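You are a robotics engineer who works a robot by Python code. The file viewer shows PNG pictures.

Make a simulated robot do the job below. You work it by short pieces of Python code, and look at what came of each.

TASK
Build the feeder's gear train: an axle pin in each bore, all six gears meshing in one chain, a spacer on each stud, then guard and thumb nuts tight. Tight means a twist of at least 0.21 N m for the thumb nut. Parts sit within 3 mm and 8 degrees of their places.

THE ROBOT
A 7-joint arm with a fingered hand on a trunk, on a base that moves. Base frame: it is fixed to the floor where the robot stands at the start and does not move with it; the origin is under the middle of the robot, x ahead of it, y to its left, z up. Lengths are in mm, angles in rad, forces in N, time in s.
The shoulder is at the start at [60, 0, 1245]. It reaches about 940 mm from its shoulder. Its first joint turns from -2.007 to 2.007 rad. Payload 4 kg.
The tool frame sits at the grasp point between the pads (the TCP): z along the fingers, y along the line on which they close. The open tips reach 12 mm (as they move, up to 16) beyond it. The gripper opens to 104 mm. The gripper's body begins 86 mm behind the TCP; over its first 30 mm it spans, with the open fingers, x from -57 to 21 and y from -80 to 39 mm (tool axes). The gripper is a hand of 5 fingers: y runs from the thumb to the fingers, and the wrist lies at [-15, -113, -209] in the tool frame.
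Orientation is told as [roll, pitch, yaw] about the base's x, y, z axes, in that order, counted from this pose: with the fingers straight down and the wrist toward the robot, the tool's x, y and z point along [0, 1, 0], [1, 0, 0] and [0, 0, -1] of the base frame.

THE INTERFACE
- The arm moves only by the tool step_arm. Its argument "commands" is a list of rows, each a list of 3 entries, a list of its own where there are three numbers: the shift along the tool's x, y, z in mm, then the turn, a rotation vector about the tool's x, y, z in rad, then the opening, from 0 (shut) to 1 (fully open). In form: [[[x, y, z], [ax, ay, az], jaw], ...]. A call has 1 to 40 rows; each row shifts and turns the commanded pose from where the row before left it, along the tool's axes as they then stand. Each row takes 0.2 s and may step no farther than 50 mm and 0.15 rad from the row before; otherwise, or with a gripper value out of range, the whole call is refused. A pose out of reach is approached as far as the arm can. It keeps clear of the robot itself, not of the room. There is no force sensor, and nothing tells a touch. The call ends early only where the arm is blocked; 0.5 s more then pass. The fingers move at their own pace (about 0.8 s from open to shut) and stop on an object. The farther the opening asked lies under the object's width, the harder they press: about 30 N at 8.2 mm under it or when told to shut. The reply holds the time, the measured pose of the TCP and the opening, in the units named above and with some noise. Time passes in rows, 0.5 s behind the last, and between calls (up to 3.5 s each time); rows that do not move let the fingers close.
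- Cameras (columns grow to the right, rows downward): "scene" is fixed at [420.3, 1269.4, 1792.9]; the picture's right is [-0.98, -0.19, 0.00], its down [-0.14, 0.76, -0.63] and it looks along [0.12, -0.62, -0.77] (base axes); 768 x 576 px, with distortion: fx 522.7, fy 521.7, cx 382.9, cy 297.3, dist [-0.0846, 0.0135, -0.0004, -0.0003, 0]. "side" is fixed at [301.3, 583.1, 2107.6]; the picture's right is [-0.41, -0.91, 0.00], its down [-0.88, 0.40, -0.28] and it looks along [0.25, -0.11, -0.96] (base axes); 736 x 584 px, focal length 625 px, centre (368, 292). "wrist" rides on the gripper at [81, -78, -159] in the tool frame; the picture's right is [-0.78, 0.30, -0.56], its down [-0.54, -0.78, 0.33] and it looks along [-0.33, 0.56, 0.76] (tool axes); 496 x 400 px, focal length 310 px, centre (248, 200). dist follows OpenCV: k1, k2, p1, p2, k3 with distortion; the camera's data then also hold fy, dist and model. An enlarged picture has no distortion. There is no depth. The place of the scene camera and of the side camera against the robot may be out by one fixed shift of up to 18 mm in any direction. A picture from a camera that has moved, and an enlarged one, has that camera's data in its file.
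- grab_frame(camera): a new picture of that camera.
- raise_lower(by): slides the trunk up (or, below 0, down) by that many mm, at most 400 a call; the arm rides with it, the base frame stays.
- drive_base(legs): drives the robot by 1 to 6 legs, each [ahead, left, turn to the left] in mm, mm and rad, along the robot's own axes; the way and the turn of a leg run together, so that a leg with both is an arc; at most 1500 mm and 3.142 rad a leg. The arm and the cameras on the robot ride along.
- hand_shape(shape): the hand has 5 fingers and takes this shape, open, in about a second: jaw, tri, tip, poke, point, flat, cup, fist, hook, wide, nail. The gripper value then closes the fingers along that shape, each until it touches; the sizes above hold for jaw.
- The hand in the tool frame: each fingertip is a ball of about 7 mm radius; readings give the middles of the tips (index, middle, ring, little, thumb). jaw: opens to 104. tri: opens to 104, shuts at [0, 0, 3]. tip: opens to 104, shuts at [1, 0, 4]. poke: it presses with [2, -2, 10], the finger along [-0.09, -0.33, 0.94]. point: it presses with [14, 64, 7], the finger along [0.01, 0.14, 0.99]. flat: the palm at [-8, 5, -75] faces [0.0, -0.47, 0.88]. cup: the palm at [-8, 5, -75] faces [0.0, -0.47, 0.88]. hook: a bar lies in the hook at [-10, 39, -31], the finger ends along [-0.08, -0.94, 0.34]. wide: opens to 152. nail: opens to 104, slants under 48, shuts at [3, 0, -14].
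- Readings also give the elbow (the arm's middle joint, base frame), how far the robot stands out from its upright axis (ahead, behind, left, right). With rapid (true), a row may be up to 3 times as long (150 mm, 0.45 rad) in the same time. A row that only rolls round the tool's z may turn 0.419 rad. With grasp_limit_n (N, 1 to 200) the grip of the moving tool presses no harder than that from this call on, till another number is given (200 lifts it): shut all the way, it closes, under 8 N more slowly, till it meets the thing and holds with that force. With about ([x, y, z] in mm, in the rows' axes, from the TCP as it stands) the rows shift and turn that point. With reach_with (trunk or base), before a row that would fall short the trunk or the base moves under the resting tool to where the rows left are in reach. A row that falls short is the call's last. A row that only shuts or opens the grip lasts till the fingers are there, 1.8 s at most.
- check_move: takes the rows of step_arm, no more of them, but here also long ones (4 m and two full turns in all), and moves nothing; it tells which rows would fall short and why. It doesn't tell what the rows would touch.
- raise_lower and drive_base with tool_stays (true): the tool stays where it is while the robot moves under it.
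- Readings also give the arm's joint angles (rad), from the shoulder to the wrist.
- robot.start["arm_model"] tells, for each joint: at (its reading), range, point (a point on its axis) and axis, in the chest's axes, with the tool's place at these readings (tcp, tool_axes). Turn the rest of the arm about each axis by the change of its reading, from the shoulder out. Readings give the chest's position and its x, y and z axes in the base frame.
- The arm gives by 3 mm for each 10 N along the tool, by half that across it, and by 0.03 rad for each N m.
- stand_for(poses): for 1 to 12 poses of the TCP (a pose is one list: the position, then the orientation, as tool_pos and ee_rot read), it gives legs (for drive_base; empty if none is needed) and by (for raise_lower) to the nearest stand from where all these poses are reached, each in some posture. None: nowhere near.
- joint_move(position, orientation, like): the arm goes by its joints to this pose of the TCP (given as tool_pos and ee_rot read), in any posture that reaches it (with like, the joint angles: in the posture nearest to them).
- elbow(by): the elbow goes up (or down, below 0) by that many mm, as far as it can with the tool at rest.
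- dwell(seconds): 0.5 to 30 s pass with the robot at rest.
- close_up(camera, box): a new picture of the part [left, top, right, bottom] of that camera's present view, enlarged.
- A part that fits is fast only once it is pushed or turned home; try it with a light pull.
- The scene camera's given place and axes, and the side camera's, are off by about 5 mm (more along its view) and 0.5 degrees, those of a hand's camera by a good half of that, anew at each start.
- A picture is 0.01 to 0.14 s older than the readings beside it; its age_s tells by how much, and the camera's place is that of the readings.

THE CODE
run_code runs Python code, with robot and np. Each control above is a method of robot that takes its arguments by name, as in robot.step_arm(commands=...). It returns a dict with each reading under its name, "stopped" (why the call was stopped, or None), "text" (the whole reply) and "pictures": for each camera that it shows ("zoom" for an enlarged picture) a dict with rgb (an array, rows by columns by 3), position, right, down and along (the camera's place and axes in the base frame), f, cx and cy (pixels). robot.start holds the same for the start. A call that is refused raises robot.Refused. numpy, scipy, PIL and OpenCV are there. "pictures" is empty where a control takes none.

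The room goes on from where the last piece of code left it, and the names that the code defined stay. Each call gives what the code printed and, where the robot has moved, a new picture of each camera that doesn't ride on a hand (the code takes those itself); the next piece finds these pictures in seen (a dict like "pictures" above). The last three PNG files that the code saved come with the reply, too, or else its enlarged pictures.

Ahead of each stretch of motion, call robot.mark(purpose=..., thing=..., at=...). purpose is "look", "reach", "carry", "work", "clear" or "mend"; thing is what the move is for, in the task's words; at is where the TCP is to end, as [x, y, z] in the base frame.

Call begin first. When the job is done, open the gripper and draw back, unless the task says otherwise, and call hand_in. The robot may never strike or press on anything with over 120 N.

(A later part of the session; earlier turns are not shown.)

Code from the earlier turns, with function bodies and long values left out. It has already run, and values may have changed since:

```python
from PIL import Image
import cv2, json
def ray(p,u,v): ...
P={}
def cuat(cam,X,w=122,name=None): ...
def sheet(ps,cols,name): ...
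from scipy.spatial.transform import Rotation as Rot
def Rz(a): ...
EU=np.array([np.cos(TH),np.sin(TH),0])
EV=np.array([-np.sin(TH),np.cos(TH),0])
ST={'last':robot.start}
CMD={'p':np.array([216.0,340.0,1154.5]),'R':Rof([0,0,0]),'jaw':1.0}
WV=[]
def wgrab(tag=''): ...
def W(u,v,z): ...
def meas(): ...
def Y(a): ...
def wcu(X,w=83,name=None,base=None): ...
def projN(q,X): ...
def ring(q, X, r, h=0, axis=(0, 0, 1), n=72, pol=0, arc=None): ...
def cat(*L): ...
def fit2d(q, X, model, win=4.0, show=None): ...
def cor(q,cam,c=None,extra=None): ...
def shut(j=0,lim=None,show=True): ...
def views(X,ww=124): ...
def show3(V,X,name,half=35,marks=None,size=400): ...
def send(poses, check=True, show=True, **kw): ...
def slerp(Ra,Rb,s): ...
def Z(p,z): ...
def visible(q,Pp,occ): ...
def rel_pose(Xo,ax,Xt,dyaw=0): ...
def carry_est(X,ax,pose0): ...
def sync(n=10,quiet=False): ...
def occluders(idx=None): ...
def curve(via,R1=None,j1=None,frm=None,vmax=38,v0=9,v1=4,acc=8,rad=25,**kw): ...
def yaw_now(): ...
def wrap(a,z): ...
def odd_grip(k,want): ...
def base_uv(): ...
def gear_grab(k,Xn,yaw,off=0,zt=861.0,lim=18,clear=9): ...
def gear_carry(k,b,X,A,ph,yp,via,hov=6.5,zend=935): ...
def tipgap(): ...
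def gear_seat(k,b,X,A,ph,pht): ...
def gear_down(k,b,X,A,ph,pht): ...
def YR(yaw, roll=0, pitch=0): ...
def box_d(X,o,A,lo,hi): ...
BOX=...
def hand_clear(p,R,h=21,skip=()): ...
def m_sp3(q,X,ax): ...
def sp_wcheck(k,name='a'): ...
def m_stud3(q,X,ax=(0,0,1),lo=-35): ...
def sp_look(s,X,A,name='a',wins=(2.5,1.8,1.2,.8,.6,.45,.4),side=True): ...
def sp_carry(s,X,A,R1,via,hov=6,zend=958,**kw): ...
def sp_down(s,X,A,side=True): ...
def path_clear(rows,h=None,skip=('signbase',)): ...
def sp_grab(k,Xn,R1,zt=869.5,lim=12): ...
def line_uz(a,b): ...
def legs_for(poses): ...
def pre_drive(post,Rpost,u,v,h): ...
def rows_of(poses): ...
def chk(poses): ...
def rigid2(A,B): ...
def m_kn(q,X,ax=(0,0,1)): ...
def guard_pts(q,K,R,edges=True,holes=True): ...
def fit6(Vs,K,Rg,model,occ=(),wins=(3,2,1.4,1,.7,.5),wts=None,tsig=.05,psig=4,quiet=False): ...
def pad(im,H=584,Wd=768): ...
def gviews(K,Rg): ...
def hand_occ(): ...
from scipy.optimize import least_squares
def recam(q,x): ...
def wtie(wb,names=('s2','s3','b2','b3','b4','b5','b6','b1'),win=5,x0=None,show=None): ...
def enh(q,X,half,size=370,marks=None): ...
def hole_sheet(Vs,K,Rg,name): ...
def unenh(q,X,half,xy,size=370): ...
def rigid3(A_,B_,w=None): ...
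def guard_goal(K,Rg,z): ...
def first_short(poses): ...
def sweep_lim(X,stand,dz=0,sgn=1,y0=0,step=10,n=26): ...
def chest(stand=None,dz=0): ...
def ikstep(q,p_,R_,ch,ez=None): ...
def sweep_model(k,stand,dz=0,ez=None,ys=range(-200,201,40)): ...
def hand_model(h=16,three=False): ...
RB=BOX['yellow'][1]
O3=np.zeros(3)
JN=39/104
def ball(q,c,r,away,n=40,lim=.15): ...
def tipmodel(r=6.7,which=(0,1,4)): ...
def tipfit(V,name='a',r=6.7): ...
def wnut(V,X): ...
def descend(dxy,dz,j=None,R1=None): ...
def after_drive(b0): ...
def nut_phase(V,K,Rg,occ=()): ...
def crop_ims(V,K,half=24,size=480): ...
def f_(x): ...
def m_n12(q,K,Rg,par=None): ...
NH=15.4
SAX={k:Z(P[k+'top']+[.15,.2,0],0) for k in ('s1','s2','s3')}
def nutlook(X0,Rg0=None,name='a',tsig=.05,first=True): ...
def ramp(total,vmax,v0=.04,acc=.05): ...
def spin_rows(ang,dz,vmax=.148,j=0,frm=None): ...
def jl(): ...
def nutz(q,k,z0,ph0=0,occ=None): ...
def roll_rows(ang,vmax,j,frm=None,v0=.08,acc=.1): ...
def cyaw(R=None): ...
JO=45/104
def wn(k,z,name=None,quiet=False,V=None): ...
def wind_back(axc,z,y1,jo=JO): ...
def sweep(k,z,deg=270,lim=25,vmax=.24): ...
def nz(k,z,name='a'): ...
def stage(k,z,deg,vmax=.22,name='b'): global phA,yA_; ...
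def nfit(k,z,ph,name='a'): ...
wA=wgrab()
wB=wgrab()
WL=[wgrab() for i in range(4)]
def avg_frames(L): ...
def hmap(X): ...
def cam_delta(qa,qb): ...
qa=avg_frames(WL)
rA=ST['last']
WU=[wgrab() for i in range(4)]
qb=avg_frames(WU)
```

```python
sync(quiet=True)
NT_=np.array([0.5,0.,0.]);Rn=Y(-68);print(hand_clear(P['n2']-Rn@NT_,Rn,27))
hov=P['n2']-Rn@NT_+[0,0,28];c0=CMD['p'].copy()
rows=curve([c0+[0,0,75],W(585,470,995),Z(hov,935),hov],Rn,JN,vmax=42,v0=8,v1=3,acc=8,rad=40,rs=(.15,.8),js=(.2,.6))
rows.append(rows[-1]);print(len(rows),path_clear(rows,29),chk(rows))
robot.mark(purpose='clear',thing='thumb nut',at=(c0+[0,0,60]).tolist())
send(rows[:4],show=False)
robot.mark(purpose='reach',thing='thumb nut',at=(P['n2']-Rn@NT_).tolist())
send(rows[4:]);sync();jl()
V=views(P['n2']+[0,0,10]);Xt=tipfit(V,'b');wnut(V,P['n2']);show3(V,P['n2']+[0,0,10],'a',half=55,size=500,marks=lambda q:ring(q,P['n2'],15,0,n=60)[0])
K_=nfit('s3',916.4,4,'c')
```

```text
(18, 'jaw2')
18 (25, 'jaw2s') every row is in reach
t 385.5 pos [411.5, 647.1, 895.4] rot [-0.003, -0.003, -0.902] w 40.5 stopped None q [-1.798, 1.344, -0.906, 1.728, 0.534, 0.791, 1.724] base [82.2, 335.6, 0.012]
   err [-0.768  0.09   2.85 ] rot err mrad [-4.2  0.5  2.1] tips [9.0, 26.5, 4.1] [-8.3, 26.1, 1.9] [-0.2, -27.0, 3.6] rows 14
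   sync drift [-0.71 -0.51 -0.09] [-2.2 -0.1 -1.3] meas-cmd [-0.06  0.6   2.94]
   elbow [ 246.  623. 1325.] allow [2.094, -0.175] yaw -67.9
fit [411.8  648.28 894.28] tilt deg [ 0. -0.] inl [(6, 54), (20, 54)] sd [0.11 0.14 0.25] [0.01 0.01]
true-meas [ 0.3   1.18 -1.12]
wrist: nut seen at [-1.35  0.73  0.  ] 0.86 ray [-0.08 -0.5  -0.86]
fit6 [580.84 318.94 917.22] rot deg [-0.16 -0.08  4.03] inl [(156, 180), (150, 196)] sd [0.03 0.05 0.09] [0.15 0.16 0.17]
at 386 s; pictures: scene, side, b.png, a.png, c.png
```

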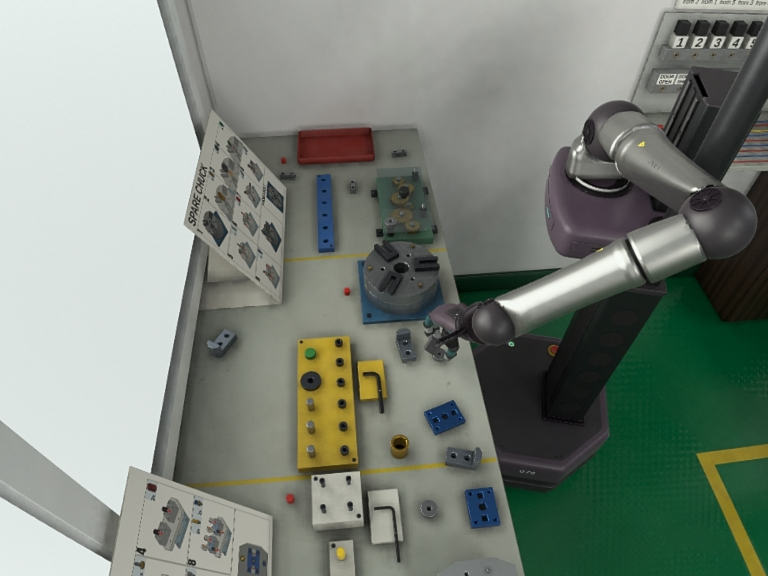

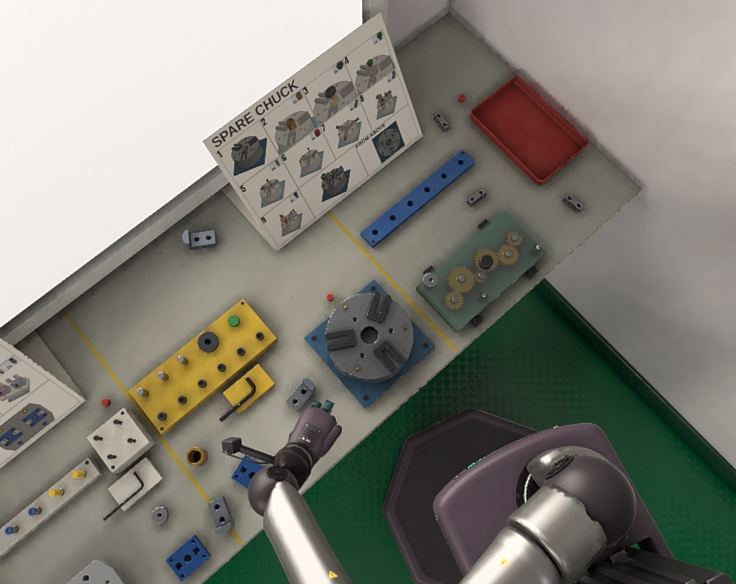

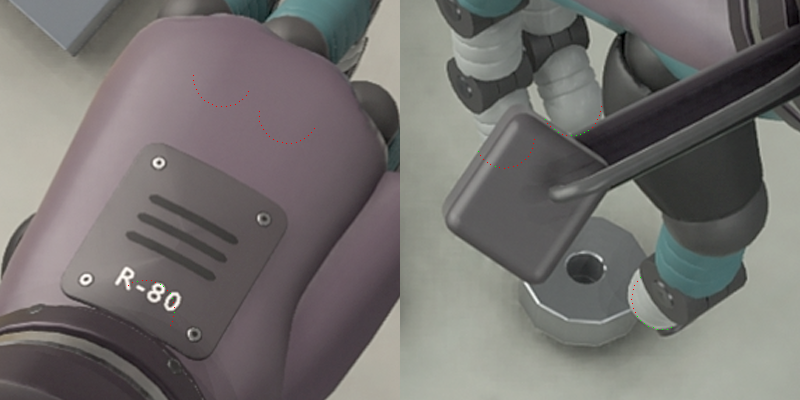

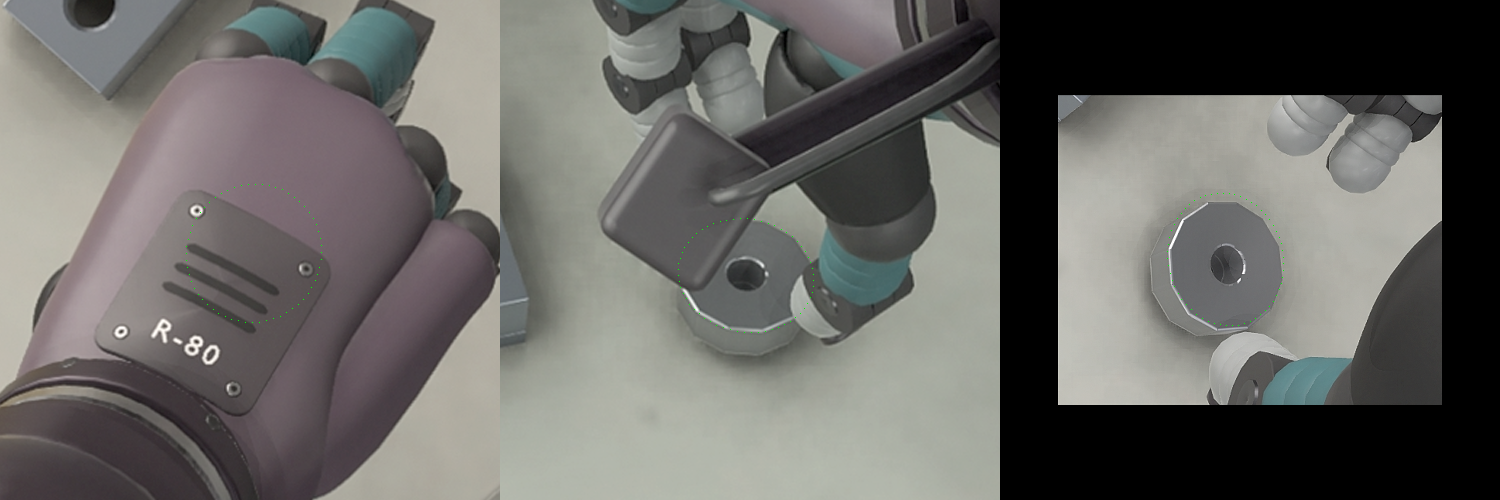

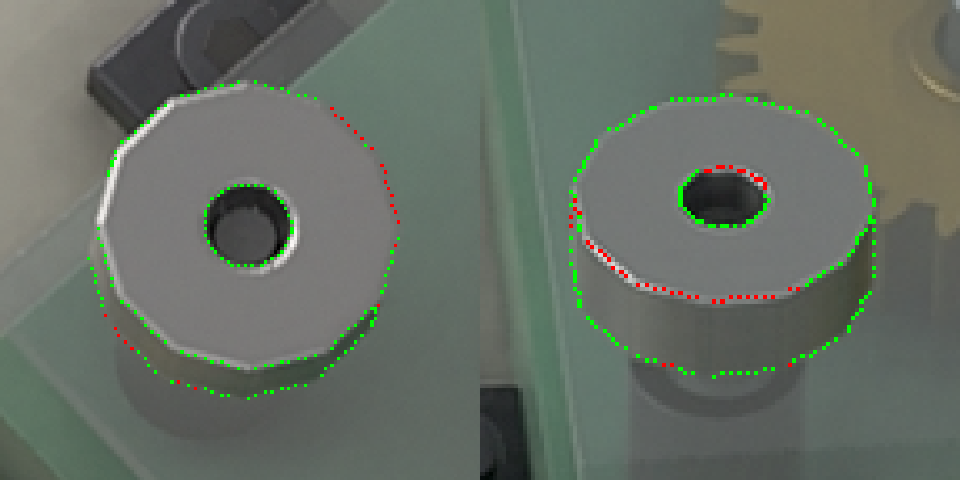

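```python
send(descend([0,0],CMD['p'][2]-863.0))
V=views(P['n2']);Xt=tipfit(V,'b');wnut(V,P['n2']);show3(V,P['n2'],'a',half=50,size=500)
pm,Rm=meas();print(Rm.T@(P['n2']-pm))
```

```text
t 387.2 pos [412.0, 647.4, 862.8] rot [-0.003, -0.003, -0.902] w 40.5 stopped None q [-1.775, 1.408, -0.866, 1.689, 0.555, 0.757, 1.749] base [82.2, 335.6, 0.012]
   err [ 0.443  0.905 -0.2  ] rot err mrad [-3.3  0.5  2.6] tips [9.0, 26.5, 4.1] [-8.3, 26.1, 1.9] [-0.2, -27.0, 3.6] rows 7
fit [411.56 647.76 864.17] tilt deg [-0.  0.] inl [(5, 54), (24, 55)] sd [0.1  0.15 0.27] [0.01 0.01]
true-meas [-0.44  0.36  1.37]
wrist: nut seen at [-0.51  0.92  0.  ] 0.84 ray [-0.09 -0.57 -0.82]
[ 0.463  0.479 -1.75 ]
at 387 s; pictures: scene, side, b.png, a.png
```

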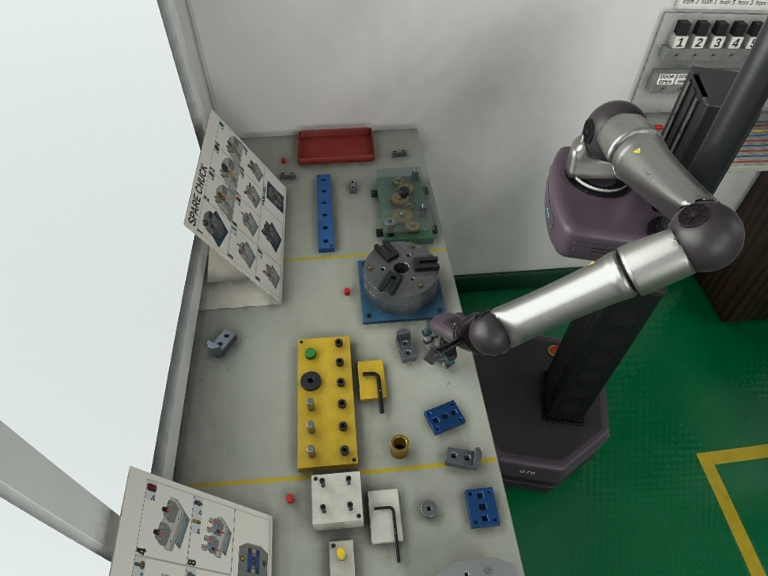

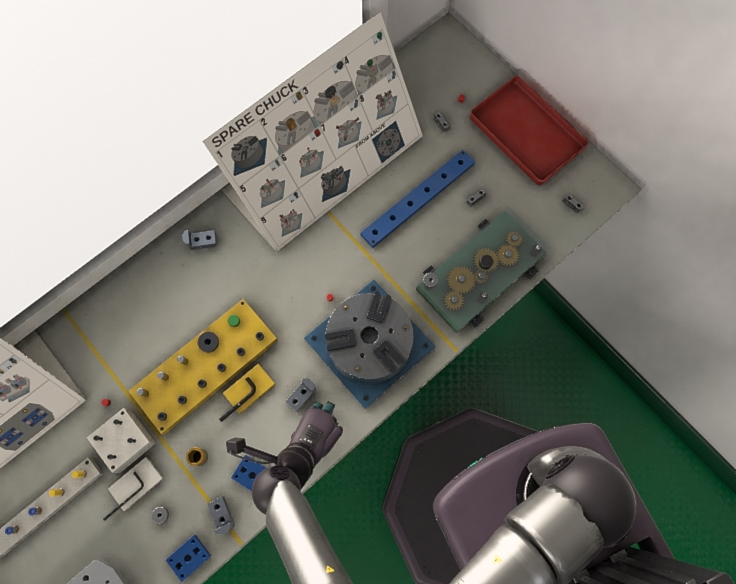

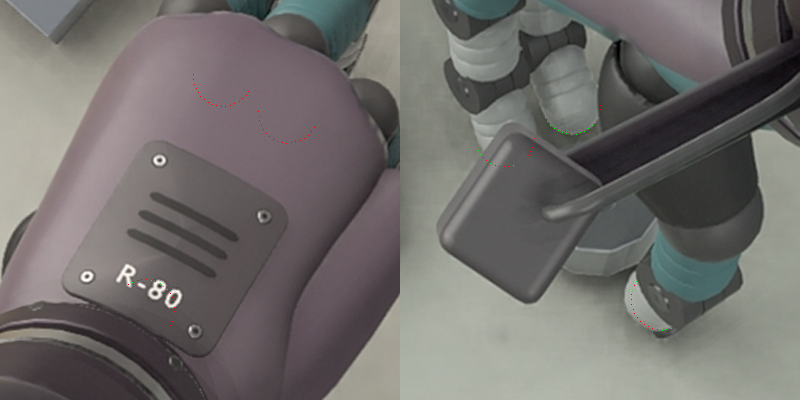

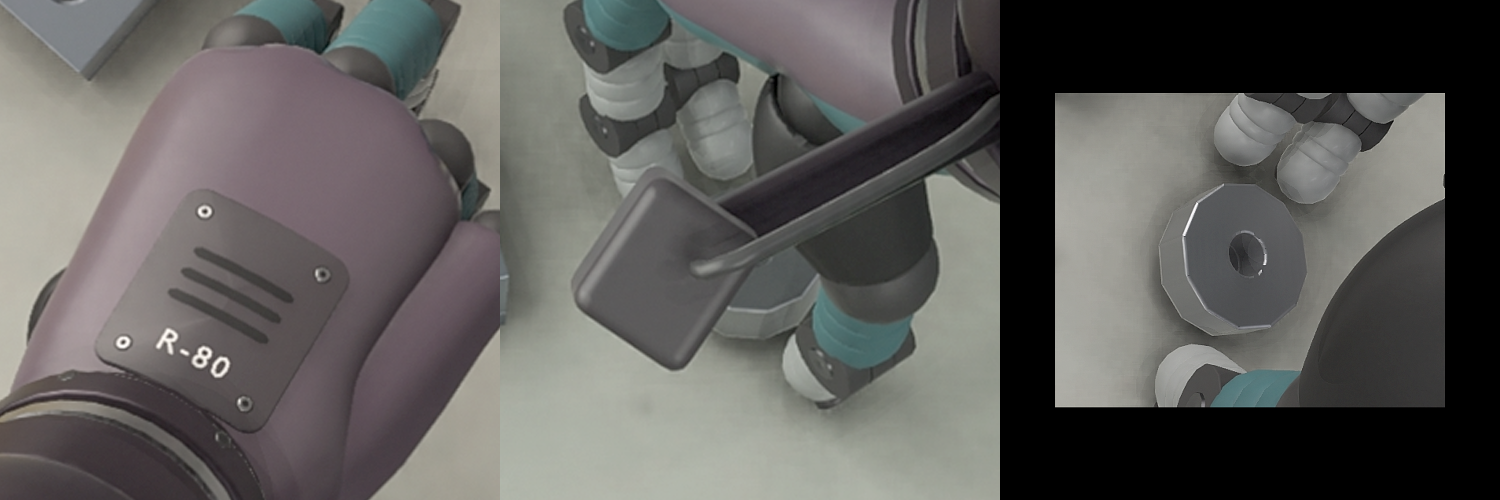

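```python
r=shut(0,25)
t=r['fingertips']
if t[1][1]-t[4][1]>41: r=shut(0,25)
V=views(P['n2']);wnut(V,P['n2']);show3(V[1:],P['n2'],'a',half=40,size=500)
```

```text
t 388.6 pos [411.8, 647.6, 862.8] rot [-0.003, -0.003, -0.902] w 23.5 stopped None q [-1.775, 1.408, -0.866, 1.689, 0.555, 0.759, 1.749] base [82.2, 335.6, 0.012]
   tips [9.6, 17.5, 3.9] [-9.2, 17.3, 3.3] [0.5, -18.2, 2.1]
wrist: nut seen at [ 1.34 -0.36  0.  ] 0.81 ray [-0.08 -0.57 -0.82]
at 389 s; pictures: scene, side, a.png
```

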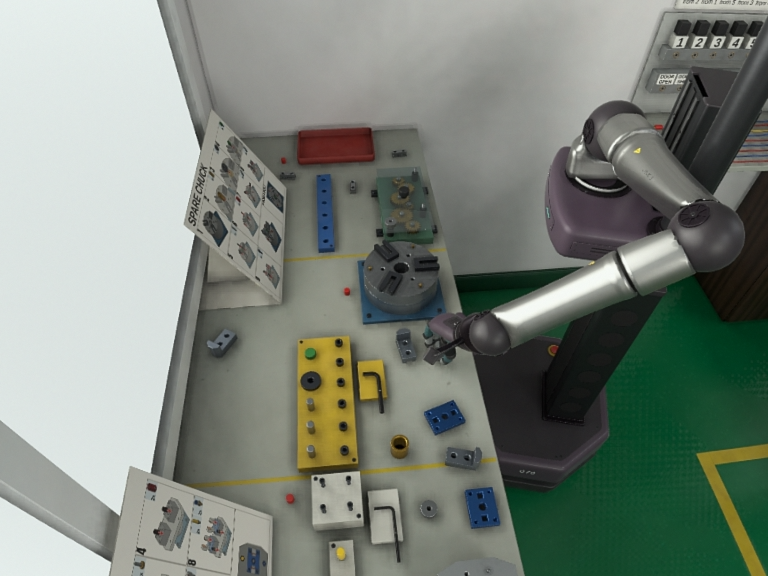

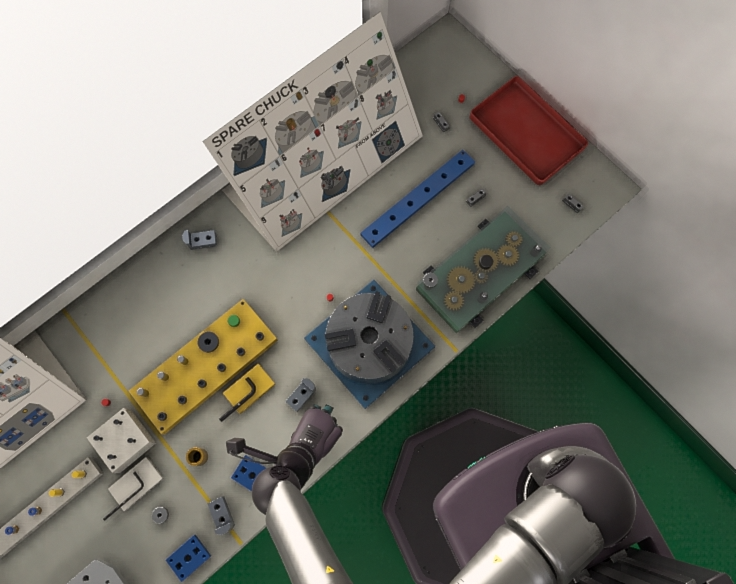

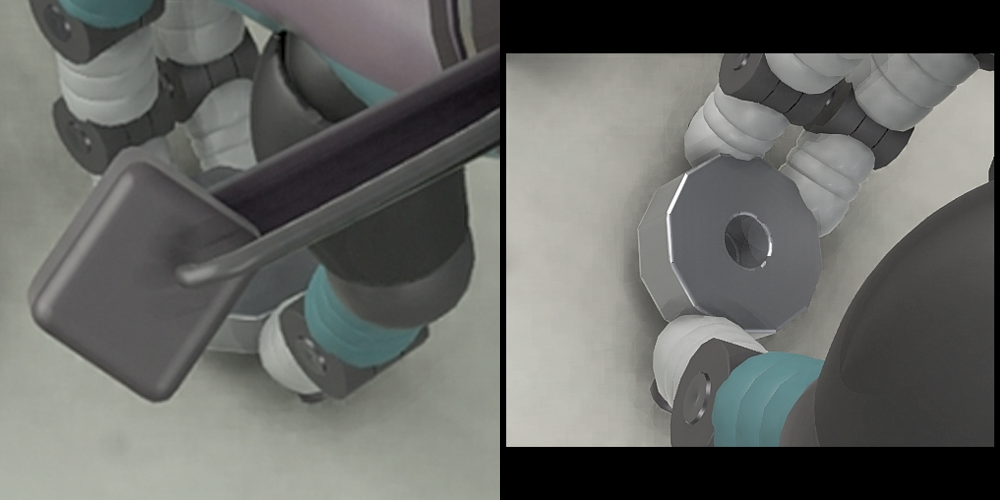

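```python
BOX['knob']=(O3,RB,np.array([588,21.5,902]),np.array([616,49.5,927.6]))
NT_=np.array([0.8,1.0,0.]);Rn=Y(25);hov=Z(SAX['s2'],943)-Rn@NT_;c0=CMD['p'].copy()
rows=curve([Z(c0,935),W(560,450,995),Z(hov+EV*40,990),hov],Rn,0,vmax=38,v0=5,v1=3,acc=7,rad=40,rs=(.15,.85));rows.append(rows[-1])
print(len(rows),path_clear(rows,19),chk(rows))
robot.mark(purpose='carry',thing='thumb nut',at=Z(SAX['s2'],921).tolist())
send(rows);sync();jl()
pm,Rm=meas();Kn,Rg,Kw,Rw,V=nutlook(pm+Rm@NT_+[0,0,1]);print('off',(Kn-SAX['s2']).round(2));show3(V,Kn-[0,0,15],'b',half=40,size=500)
```

```text
23 (22, 'jaw2') every row is in reach
t 394.1 pos [512.2, 230.1, 943.5] rot [-0.002, 0.0, 0.721] w 21.0 stopped None q [-0.19, 1.134, -0.918, 2.066, -1.276, -1.335, 0.543] base [82.2, 335.6, 0.012]
   err [ 1.157 -0.692  0.5  ] rot err mrad [-1.5 -1.3  1.9] tips [9.6, 17.5, 3.9] [-9.2, 14.9, 3.4] [0.5, -18.0, 2.0] rows 23
   sync drift [0.39 0.13 0.11] [-2.4 -0.1 -0.7] meas-cmd [ 0.77 -0.82  0.39]
   elbow [ 549.  259. 1392.] allow [4.887, -4.887] yaw 25.1
nut [511.53 232.54 945.25] axis fixed [-1.9  3.2] wrist [-0.4  2.6] phase 18.5 in tool (wrist) [ 0.62 -0.72 -0.96] (fixed) [ 2.27  1.11 -1.76]
off [  0.27   0.49 945.25]
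at 394 s; pictures: scene, side, a.png, b.png
```

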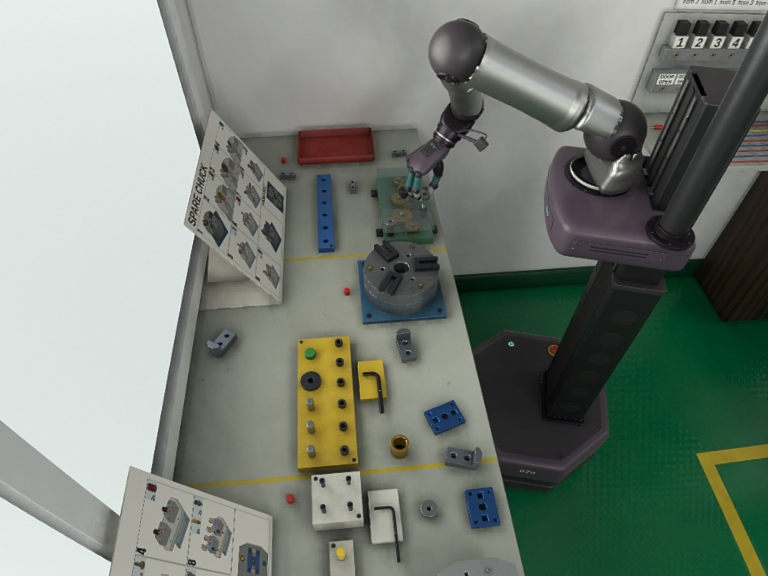

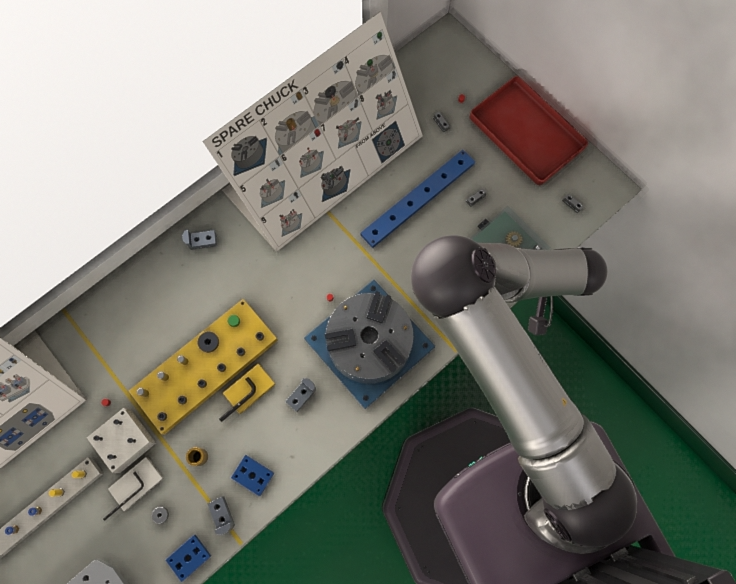

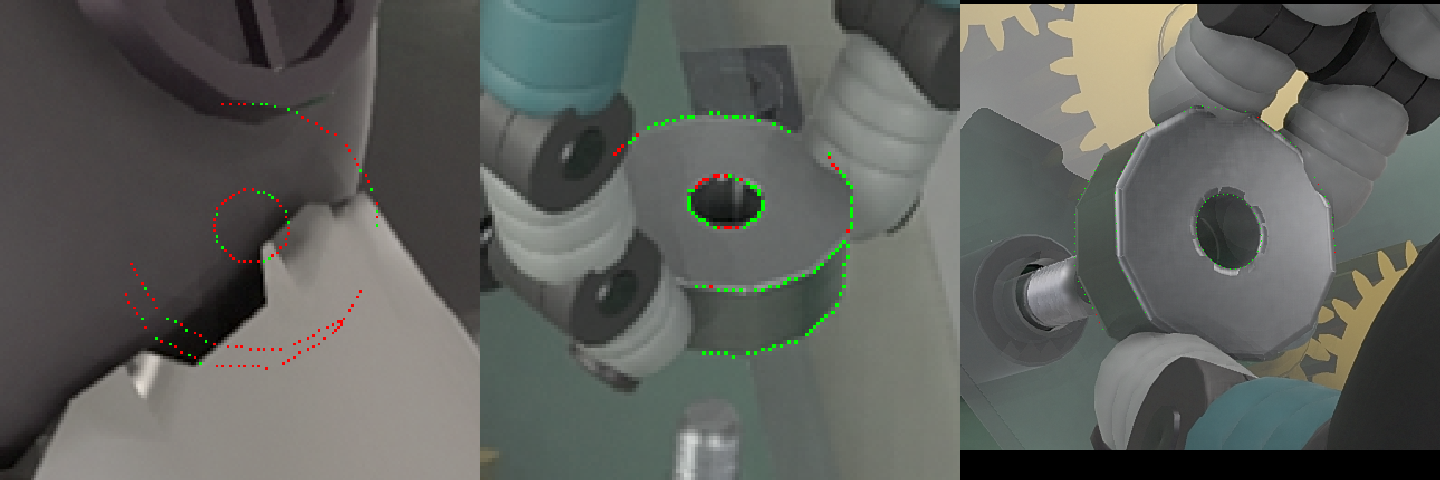

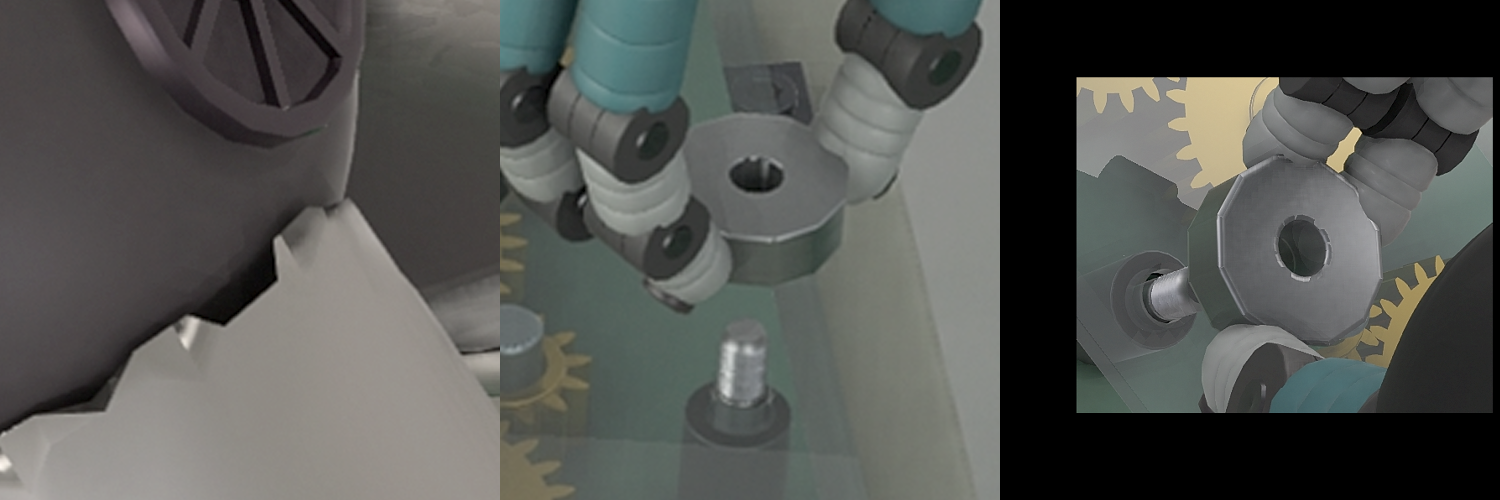

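```python
def stud_model(k):
    def mod(q,X):
        c=q['position']-X;c[2]=0;c/=np.linalg.norm(c);s_=np.array([-c[1],c[0],0]);L=[]
        for sg in (1,-1):
            Pp=X+sg*3.95*s_+np.outer(np.linspace(-11.5,-5.5,14),[0,0,1]);N=projN(q,Pp+sg*s_*.1)-projN(q,Pp);N/=np.linalg.norm(N,axis=1)[:,None];L.append((Pp,N,np.zeros(len(Pp))))
        L.append(ring(q,X,3.95,-12.2,n=36,arc='near'));L.append(ring(q,X,8.9,-16.6,n=48,arc='near'))
        return cat(*L)
    return mod
def nut_sw(k,K,Rw,name='a'):
    wgrab();wb=cor(WV[-1],'wrist');S_=P[k+'top'];q=cor(wcu(S_-[0,0,12],83,base=wb),'wrist');sh_=[]
    c_,rms,fr,_=fit2d(q,S_,stud_model(k),3.5,sh_);o,d=ray(q,*c_);Xs=o+d*((S_-o)@d);tie=S_-Xs
    qn=recam(cor(wcu(K-[0,0,4],90,base=wb),'wrist'),np.r_[tie,0,0,0]);qc_=cor(cuat('scene',K-[0,0,6],128),'scene')
    print('   tie',tie.round(2),'inl',round(fr,2))
    K_,Rg=fit6([qc_,qn],K,Rw,m_n12,occ=occluders(),wins=(2,1.5,1,.7,.5,.35),tsig=.1,wts=[1,1]);ims=crop_ims([qc_,qn],K_-[0,0,6],28)
    sheet([cv2.resize(sh_[0],(480,480))]+ims,3,name);ax=Rg[:,2]
    print('   top off',(K_-SAX[k]).round(2),'bottom off',(K_-ax*NH-SAX[k]).round(2),'axis',np.degrees(ax[:2]).round(1));return K_,Rg
Kn,Rg=nut_sw('s2',Kn,Rw)
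```

```text
tie [ 0.    2.16 -0.12] inl 0.89
fit6 [511.33 232.18 944.77] rot deg [-3.84 -1.89 19.47] inl [(91, 130), (91, 119)] sd [0.05 0.07 0.08] [0.34 0.43 1.  ]
   top off [  0.06   0.13 944.77] bottom off [  0.73  -0.8  929.41] axis [-2.5  3.4]
at 394 s; pictures: a.png
```

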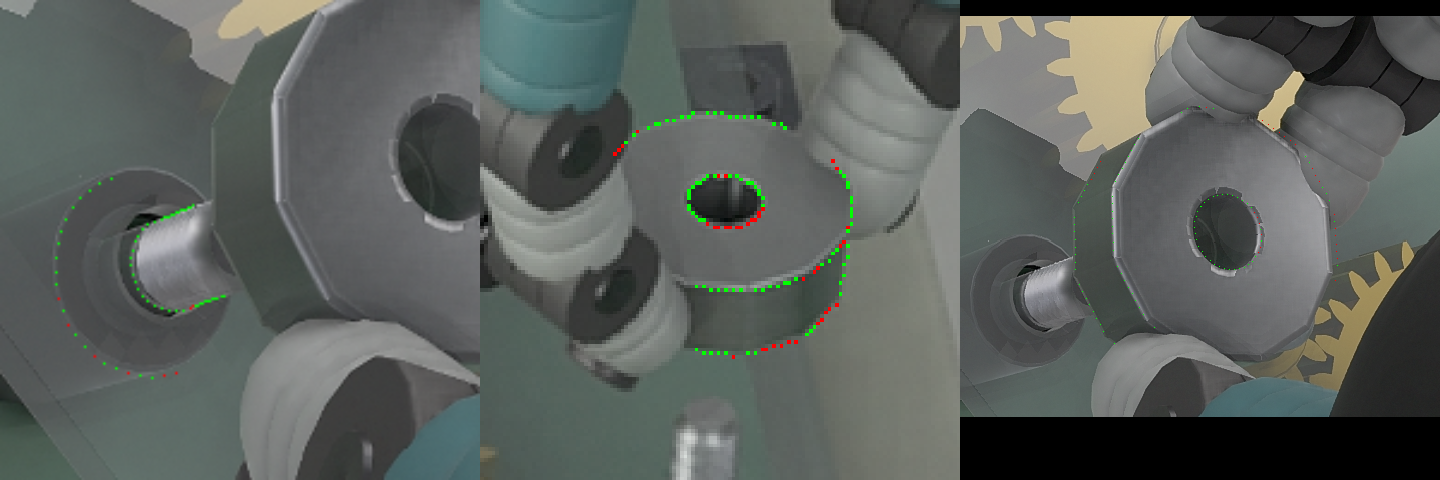

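```python
def to_low(k,Kn,axn,gap=3):
    pg,Rn=rel_pose(Kn,axn,Z(SAX[k],912.45+NH+gap));c0=CMD['p'].copy();Ra_=CMD['R'].copy();pose0=meas()
    send([(np.r_[(c0+(pg-c0)*f)[:2],(c0+(pg-c0)*g_)[2]],slerp(Ra_,Rn,f),0) for f,g_ in [(.35,.2),(.75,.5),(1,.78),(1,.94),(1,1),(1,1)]])
    return carry_est(Kn,axn,pose0),pose0
axn=np.array([np.radians(-.9),np.radians(2.5),1.]);Rg_old=Rg.copy()
(Xp,axp),pose0=to_low('s2',Kn,axn);print(Xp,np.degrees(axp[:2]))
ph_=np.arctan2(Rg_old[1,0],Rg_old[0,0])
def wrist_nut(K,ph,name='b'):
    wgrab();q=cor(wcu(K-[0,0,4],90,base=cor(WV[-1],'wrist')),'wrist');occ=occluders();Rg=Rz(ph)
    c_,_,fr,_=fit2d(q,K,lambda q,X:(lambda L:tuple(l[visible(q,L[0],occ)] for l in L))(m_n12(q,X,Rg)),4);o,d=ray(q,*c_);Xw=o+d*((K-o)@d)
    Kw,Rw=fit6([q],Xw,Rg,m_n12,occ=occ,wins=(1,.7,.5,.3,.2),psig=.7,tsig=.2,quiet=True);pm,Rm=meas()
    print('   wrist axis',np.degrees(Rw[:2,2]).round(1),'in tool',(Rm.T@(Kw-pm)).round(2));return Kw,Rw
Kw,Rw=wrist_nut(Xp,ph_)
def nut_sw2(k,K,Rw,tie,name='a'):
    wgrab();wb=cor(WV[-1],'wrist');S_=Z(P[k+'top'],895.8);q=recam(cor(wcu(S_,83,base=wb),'wrist'),np.r_[tie,0,0,0]);sh_=[]
    def mod(q,X):
        L=cat(ring(q,X,8.9,0,n=64,arc='near'),ring(q,X,9,-24.5,n=64,arc='near'));m=visible(q,L[0],[(K-[0,0,5],K-[0,0,5.1],16)]+occluders());return tuple(l[m] for l in L)
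    c_,rms,fr,_=fit2d(q,S_,mod,2.5,sh_);o,d=ray(q,*c_);tie=tie+S_-(o+d*((S_-o)@d));print('   tie',tie.round(2),'inl',round(fr,2))
    qn=recam(cor(wcu(K-[0,0,4],90,base=wb),'wrist'),np.r_[tie,0,0,0]);qc_=cor(cuat('scene',K-[0,0,6],128),'scene')
    K_,Rg=fit6([qc_,qn],K,Rw,m_n12,occ=occluders(),wins=(2,1.5,1,.7,.5,.35),tsig=.005);ims=crop_ims([qc_,qn],K_-[0,0,6],28)
    sheet([cv2.resize(sh_[0],(480,480))]+ims,3,name);ax=Rg[:,2]
    print('   top off',(K_-SAX[k]).round(2),'bottom off',(K_-ax*NH-SAX[k]).round(2));return K_,Rg
Kn,Rg=nut_sw2('s2',Xp,Rw,np.array([0,2.,0]))
```

```text
t 395.5 pos [512.1, 230.4, 930.0] rot [0.041, -0.012, 0.721] w 21.0 stopped None q [-0.143, 1.176, -0.881, 2.023, -1.281, -1.358, 0.553] base [82.2, 335.6, 0.012]
   err [ 0.748 -0.449  0.906] rot err mrad [-3.9  2.3  2.5] tips [7.4, 17.3, 3.9] [-9.5, 16.1, 3.3] [-0.6, -18.0, 3.3] rows 6
[511.254 232.426 931.365] [0.21  0.194]
   wrist axis [ 0.9 -0.1] in tool [ 1.14 -0.82 -0.26]
   tie [0.42 0.4  0.25] inl 0.86
fit6 [511.62 231.12 929.92] rot deg [ 0.11  0.72 20.77] inl [(53, 123), (112, 115)] sd [0.06 0.06 0.09] [0.22 0.23 0.28]
   top off [  0.35  -0.94 929.92] bottom off [  0.16  -0.94 914.53]
at 396 s; pictures: scene, side, a.png
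```

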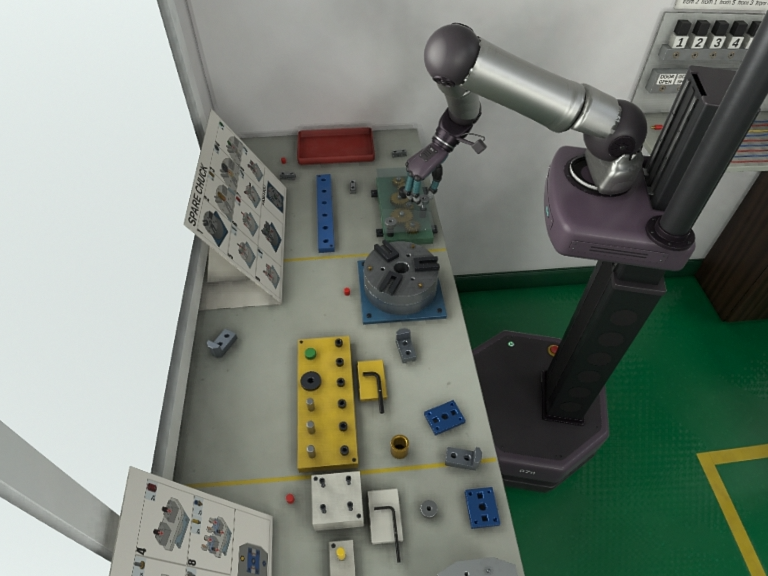

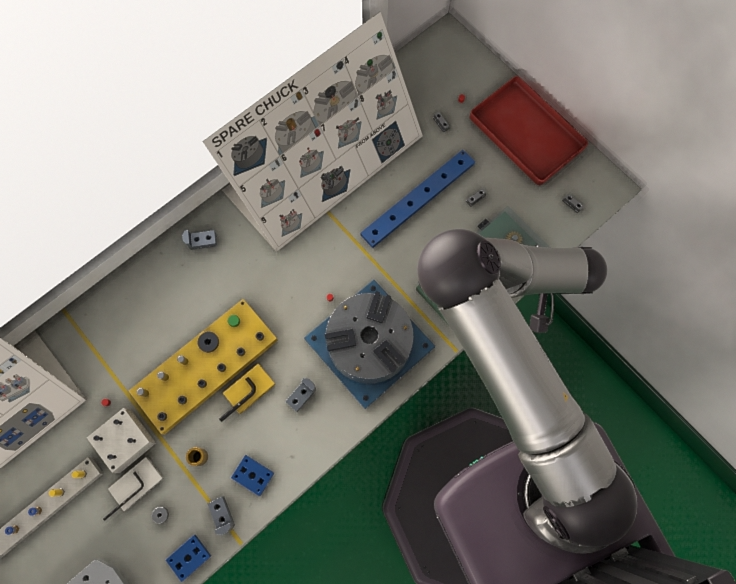

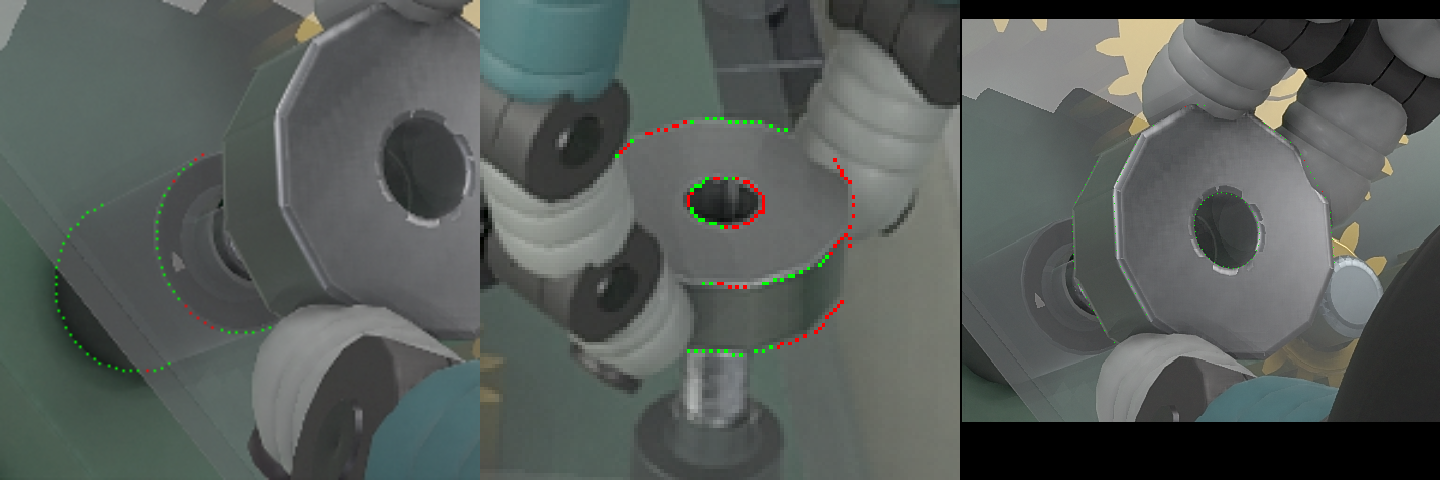

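```python
c0=CMD['p'].copy();pose0=meas();dxy=np.array([-.5,.7,0])
send([(c0+dxy+[0,0,-dz],CMD['R'],0) for dz in (.4,1.8,3.5,5.3,7.1,8.7,10,10.5)])
Xp,axp=carry_est(Kn,[0,0,1],pose0);print(Xp)
Kw,Rw=wrist_nut(Xp,ph_)
K_=Z(P['s2top'],922.2);q=cor(cuat('scene',K_-[0,0,6],128),'scene');K_,Rg=fit6([q],K_,Rw,m_n12,occ=occluders(),wins=(2,1.5,1,.7,.5,.4),tsig=.01,psig=.3)
sheet(crop_ims([q],K_-[0,0,6],28)+[cv2.resize(wcu(K_-[0,0,5],100,base=cor(WV[-1],'wrist'))['rgb'],(595,480))],2,'a')
NT_=np.array([.9,-.7,0])
for tot in (200,230): print(tot,chk(spin_rows(np.radians(-tot),0)),path_clear(spin_rows(np.radians(-tot),0),17))
```

```text
t 397.7 pos [509.8, 231.9, 919.5] rot [0.04, -0.011, 0.721] w 20.9 stopped None q [-0.136, 1.196, -0.862, 2.018, -1.262, -1.353, 0.539] base [82.2, 335.6, 0.012]
   err [-1.052  0.351  0.906] rot err mrad [-5.3  2.4  2.5] tips [8.7, 16.9, 4.1] [-10.3, 15.0, 3.2] [-0.6, -18.0, 3.3] rows 8
[509.321 232.616 919.423]
   wrist axis [-0.2  0. ] in tool [-1.64  1.26 -1.08]
fit6 [511.18 231.8  922.26] rot deg [-0.74 -0.59 22.8 ] inl [(86, 130)] sd [0.06 0.23 0.2 ] [0.35 0.43 0.54]
200 every row is in reach (6, 'knob')
230 every row is in reach (6, 'knob')
at 398 s; pictures: scene, side, a.png
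```

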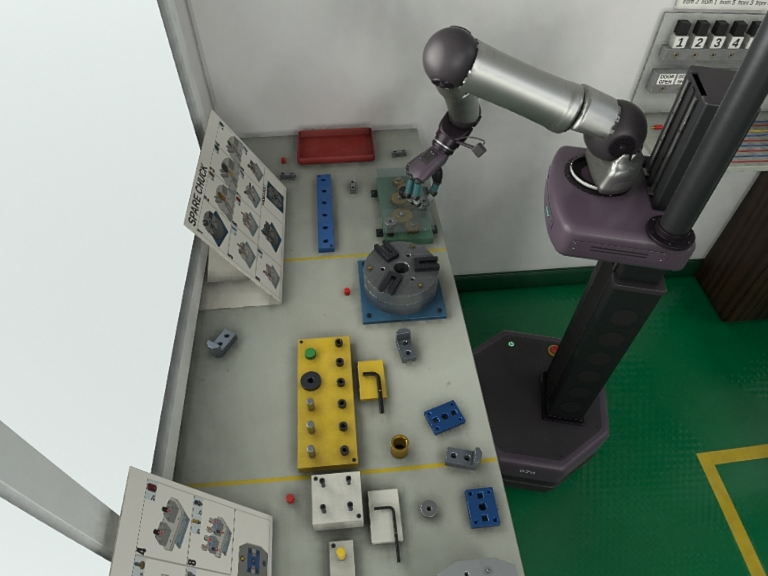

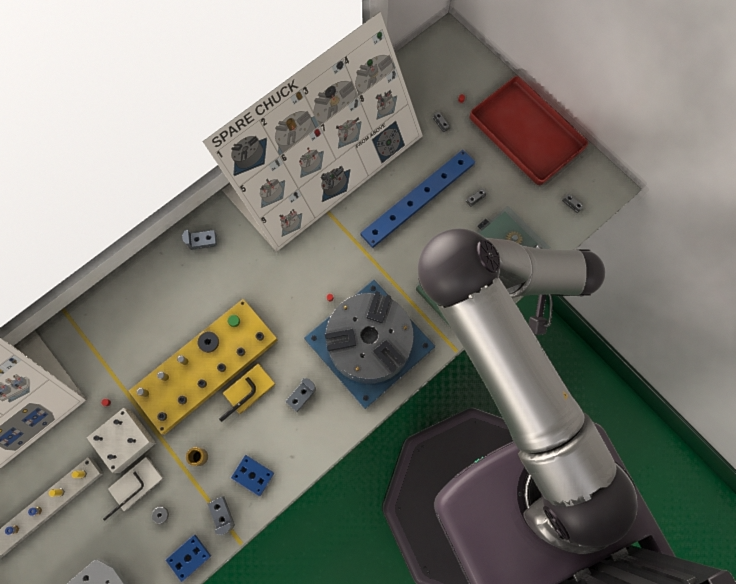

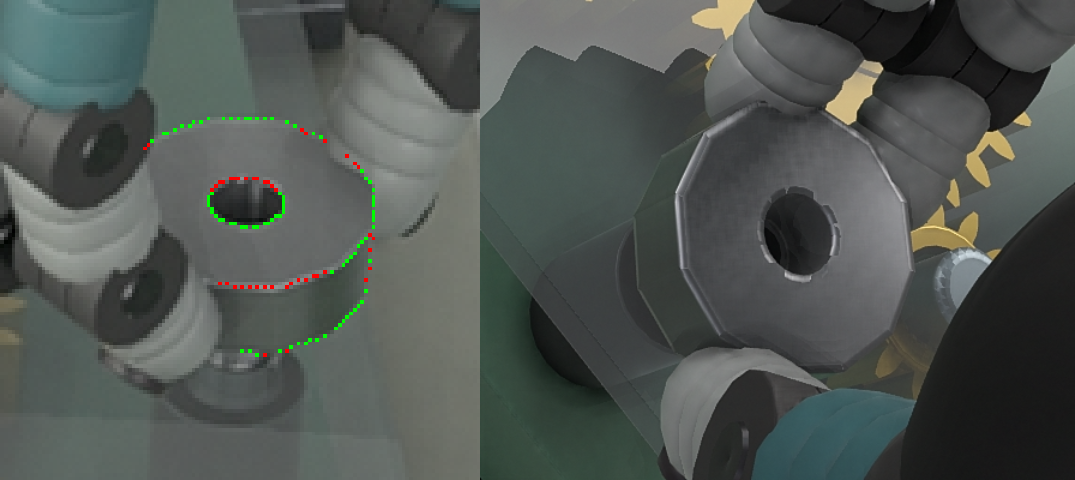

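```python
robot.mark(purpose='work',thing='thumb nut',at=Z(SAX['s2'],917).tolist())
# axis in the commanded frame: the nut lay at about (+0.3,+0.7) from the commanded TCP
A_=Z(P['s2top'],0)+[0.1,-0.3,0];NT_=CMD['R'].T@(Z(A_,CMD['p'][2])-CMD['p']);NT_[2]=0;print(NT_)
rows=spin_rows(np.radians(-225),0.3);send(rows);jl();sync()
wn('s2',921.4,'a')
def zfit(k,z,ph=None,name='b'):
    K=Z(P[k+'top']+[0,.1,0],z);q=cor(cuat('scene',K-[0,0,6],128),'scene');occ=hand_occ()[:9]
    if ph is None: ph=wn(k,z,quiet=True)[2]
    def mod(q,K,R):
        Pp,N,pol=m_n12(q,K,R);m=pol>=0;return Pp[m],N[m],pol[m]
    K_,Rg=fit6([q],K,Rz(np.radians(ph)),mod,occ=hand_occ(),wins=(1.2,1,.7,.5,.4),tsig=.002,psig=.4,quiet=True)
    o,d=ray(q,*projN(q,K_));z_=(o+d*((K-o)[:2]@d[:2])/(d[:2]@d[:2]))[2]
    if name: sheet(crop_ims([q],K_-[0,0,6],28),1,name)
    print('   nut top z',round(z_,2));return z_
zfit('s2',921.4)
```

```text
[-0.238  0.277  0.   ]
t 403.9 pos [511.9, 234.7, 920.0] rot [0.04, -0.018, 3.083] w 20.1 stopped None q [-0.429, 1.346, -0.944, 1.532, 0.756, 1.436, 2.482] base [82.3, 335.6, 0.012]
   err [0.421 3.404 1.106] rot err mrad [2.5 1.5 8.3] tips [9.4, 16.9, 3.2] [-8.6, 15.0, 1.9] [1.2, -18.0, 1.8] rows 29
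   elbow [ 570.  334. 1325.] allow [0.873, -6.283] yaw 160.4
   sync drift [-0.43  0.38 -0.28] [0.4 0.9 1. ] meas-cmd [0.85 3.02 1.39]
   nut in tool: free depth [ 2.74 -0.54 -0.73] at z [ 3.02 -0.81 -1.29] phase 2.6
   nut top z 921.41
at 404 s; pictures: scene, side, a.png, b.png
```

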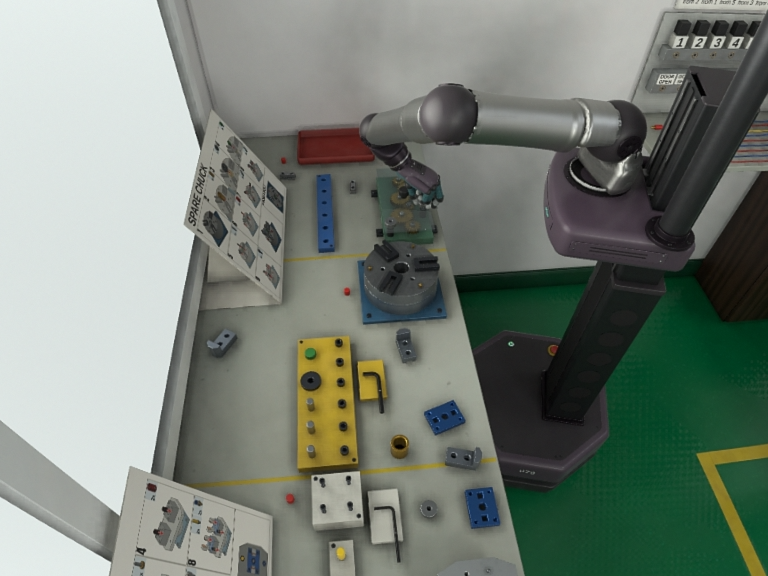

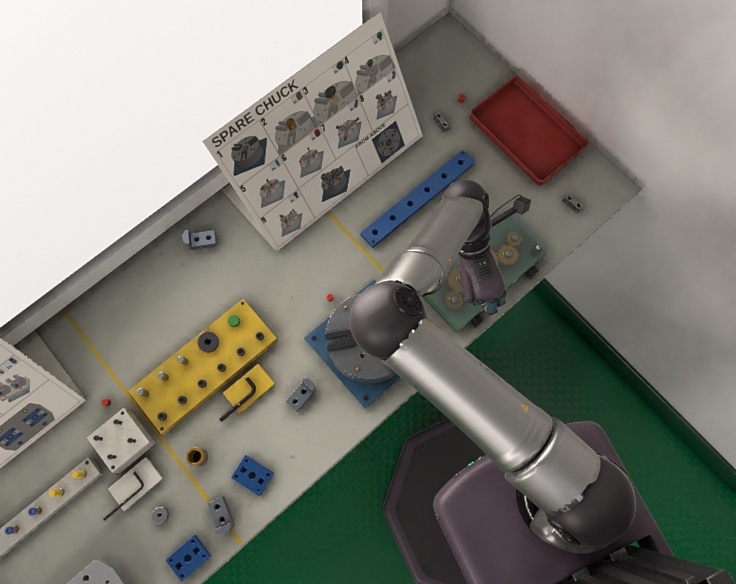

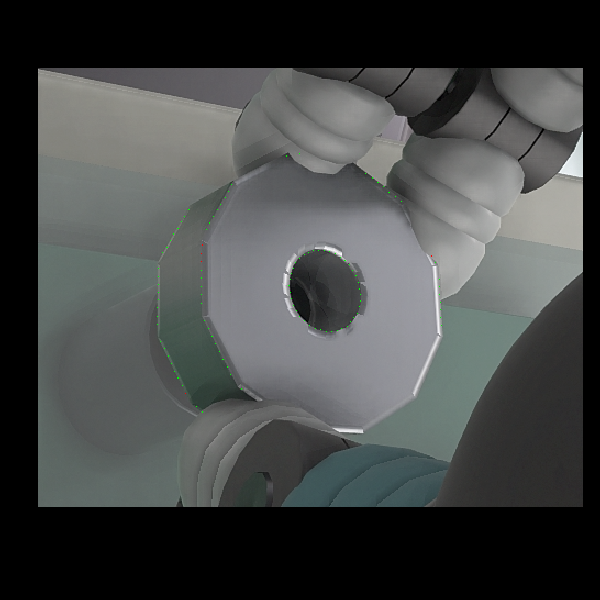

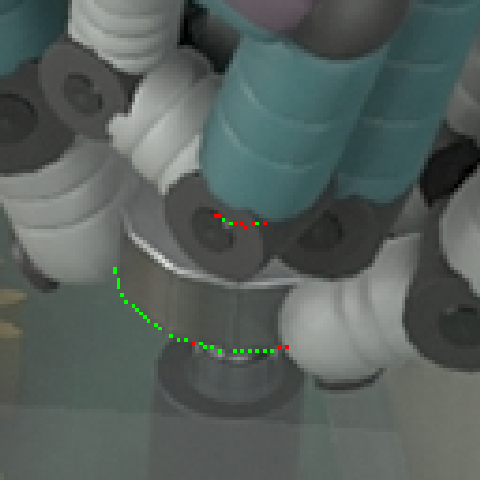

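```python
def wind_back2(axc,z,deg,lift=0,jo=42/104):
    y0=cyaw();c0=CMD['p'].copy()
    pre=[(c0,CMD['R'],jo*.85),(Z(axc,c0[2]+1),Y(y0+1),jo)]
    if lift: pre+=[(Z(axc,z+lift),Y(y0+9),jo)]
    a0=9 if lift else 1;a1=11 if lift else 2
    mid_=roll_rows(np.radians(deg-a0-a1),.415,jo,frm=pre[-1],v0=.2,acc=.12)
    post=[(Z(axc,z+lift*.3),Y(y0+deg-3),jo),(Z(axc,z),Y(y0+deg),jo)] if lift else [(Z(axc,z),Y(y0+deg),jo)]
    return pre+mid_+post
AXC=np.array([511.2,231.6,0])
rows=wind_back2(AXC,920.7,425,lift=17);print(len(rows),chk(rows),path_clear(rows[2:],28.5))
fw=roll_rows(np.radians(-425),.24,0,frm=rows[-1],v0=.05,acc=.06);print(len(fw))
send(rows);jl();sync();print(chk(fw))
wn('s2',921.4,'a');zfit('s2',921.4)
```

```text
24 every row is in reach (8, 'knob')
35
t 409.9 pos [511.2, 233.5, 921.3] rot [0.0, 0.0, -2.072] w 43.2 stopped None q [-0.78, 1.34, -1.016, 1.847, -2.473, -0.843, -1.518] base [82.2, 335.6, 0.012]
   err [0.  1.9 0.6] rot err mrad [0.  0.  1.7] tips [9.1, 28.1, 4.4] [-8.9, 28.1, 4.1] [0.9, -29.0, 2.9] rows 24
   elbow [ 529.  447. 1328.] allow [6.283, -1.396] yaw -134.9
   sync drift [-0.   -0.33 -0.17] [-0.7  0.9  0.2] meas-cmd [0.   2.23 0.77]
every row is in reach
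   nut in tool: free depth [-1.05  1.28  2.12] at z [ 0.07  0.22 -0.1 ] phase 4.9
   nut top z 921.66
at 410 s; pictures: scene, side, a.png, b.png
```

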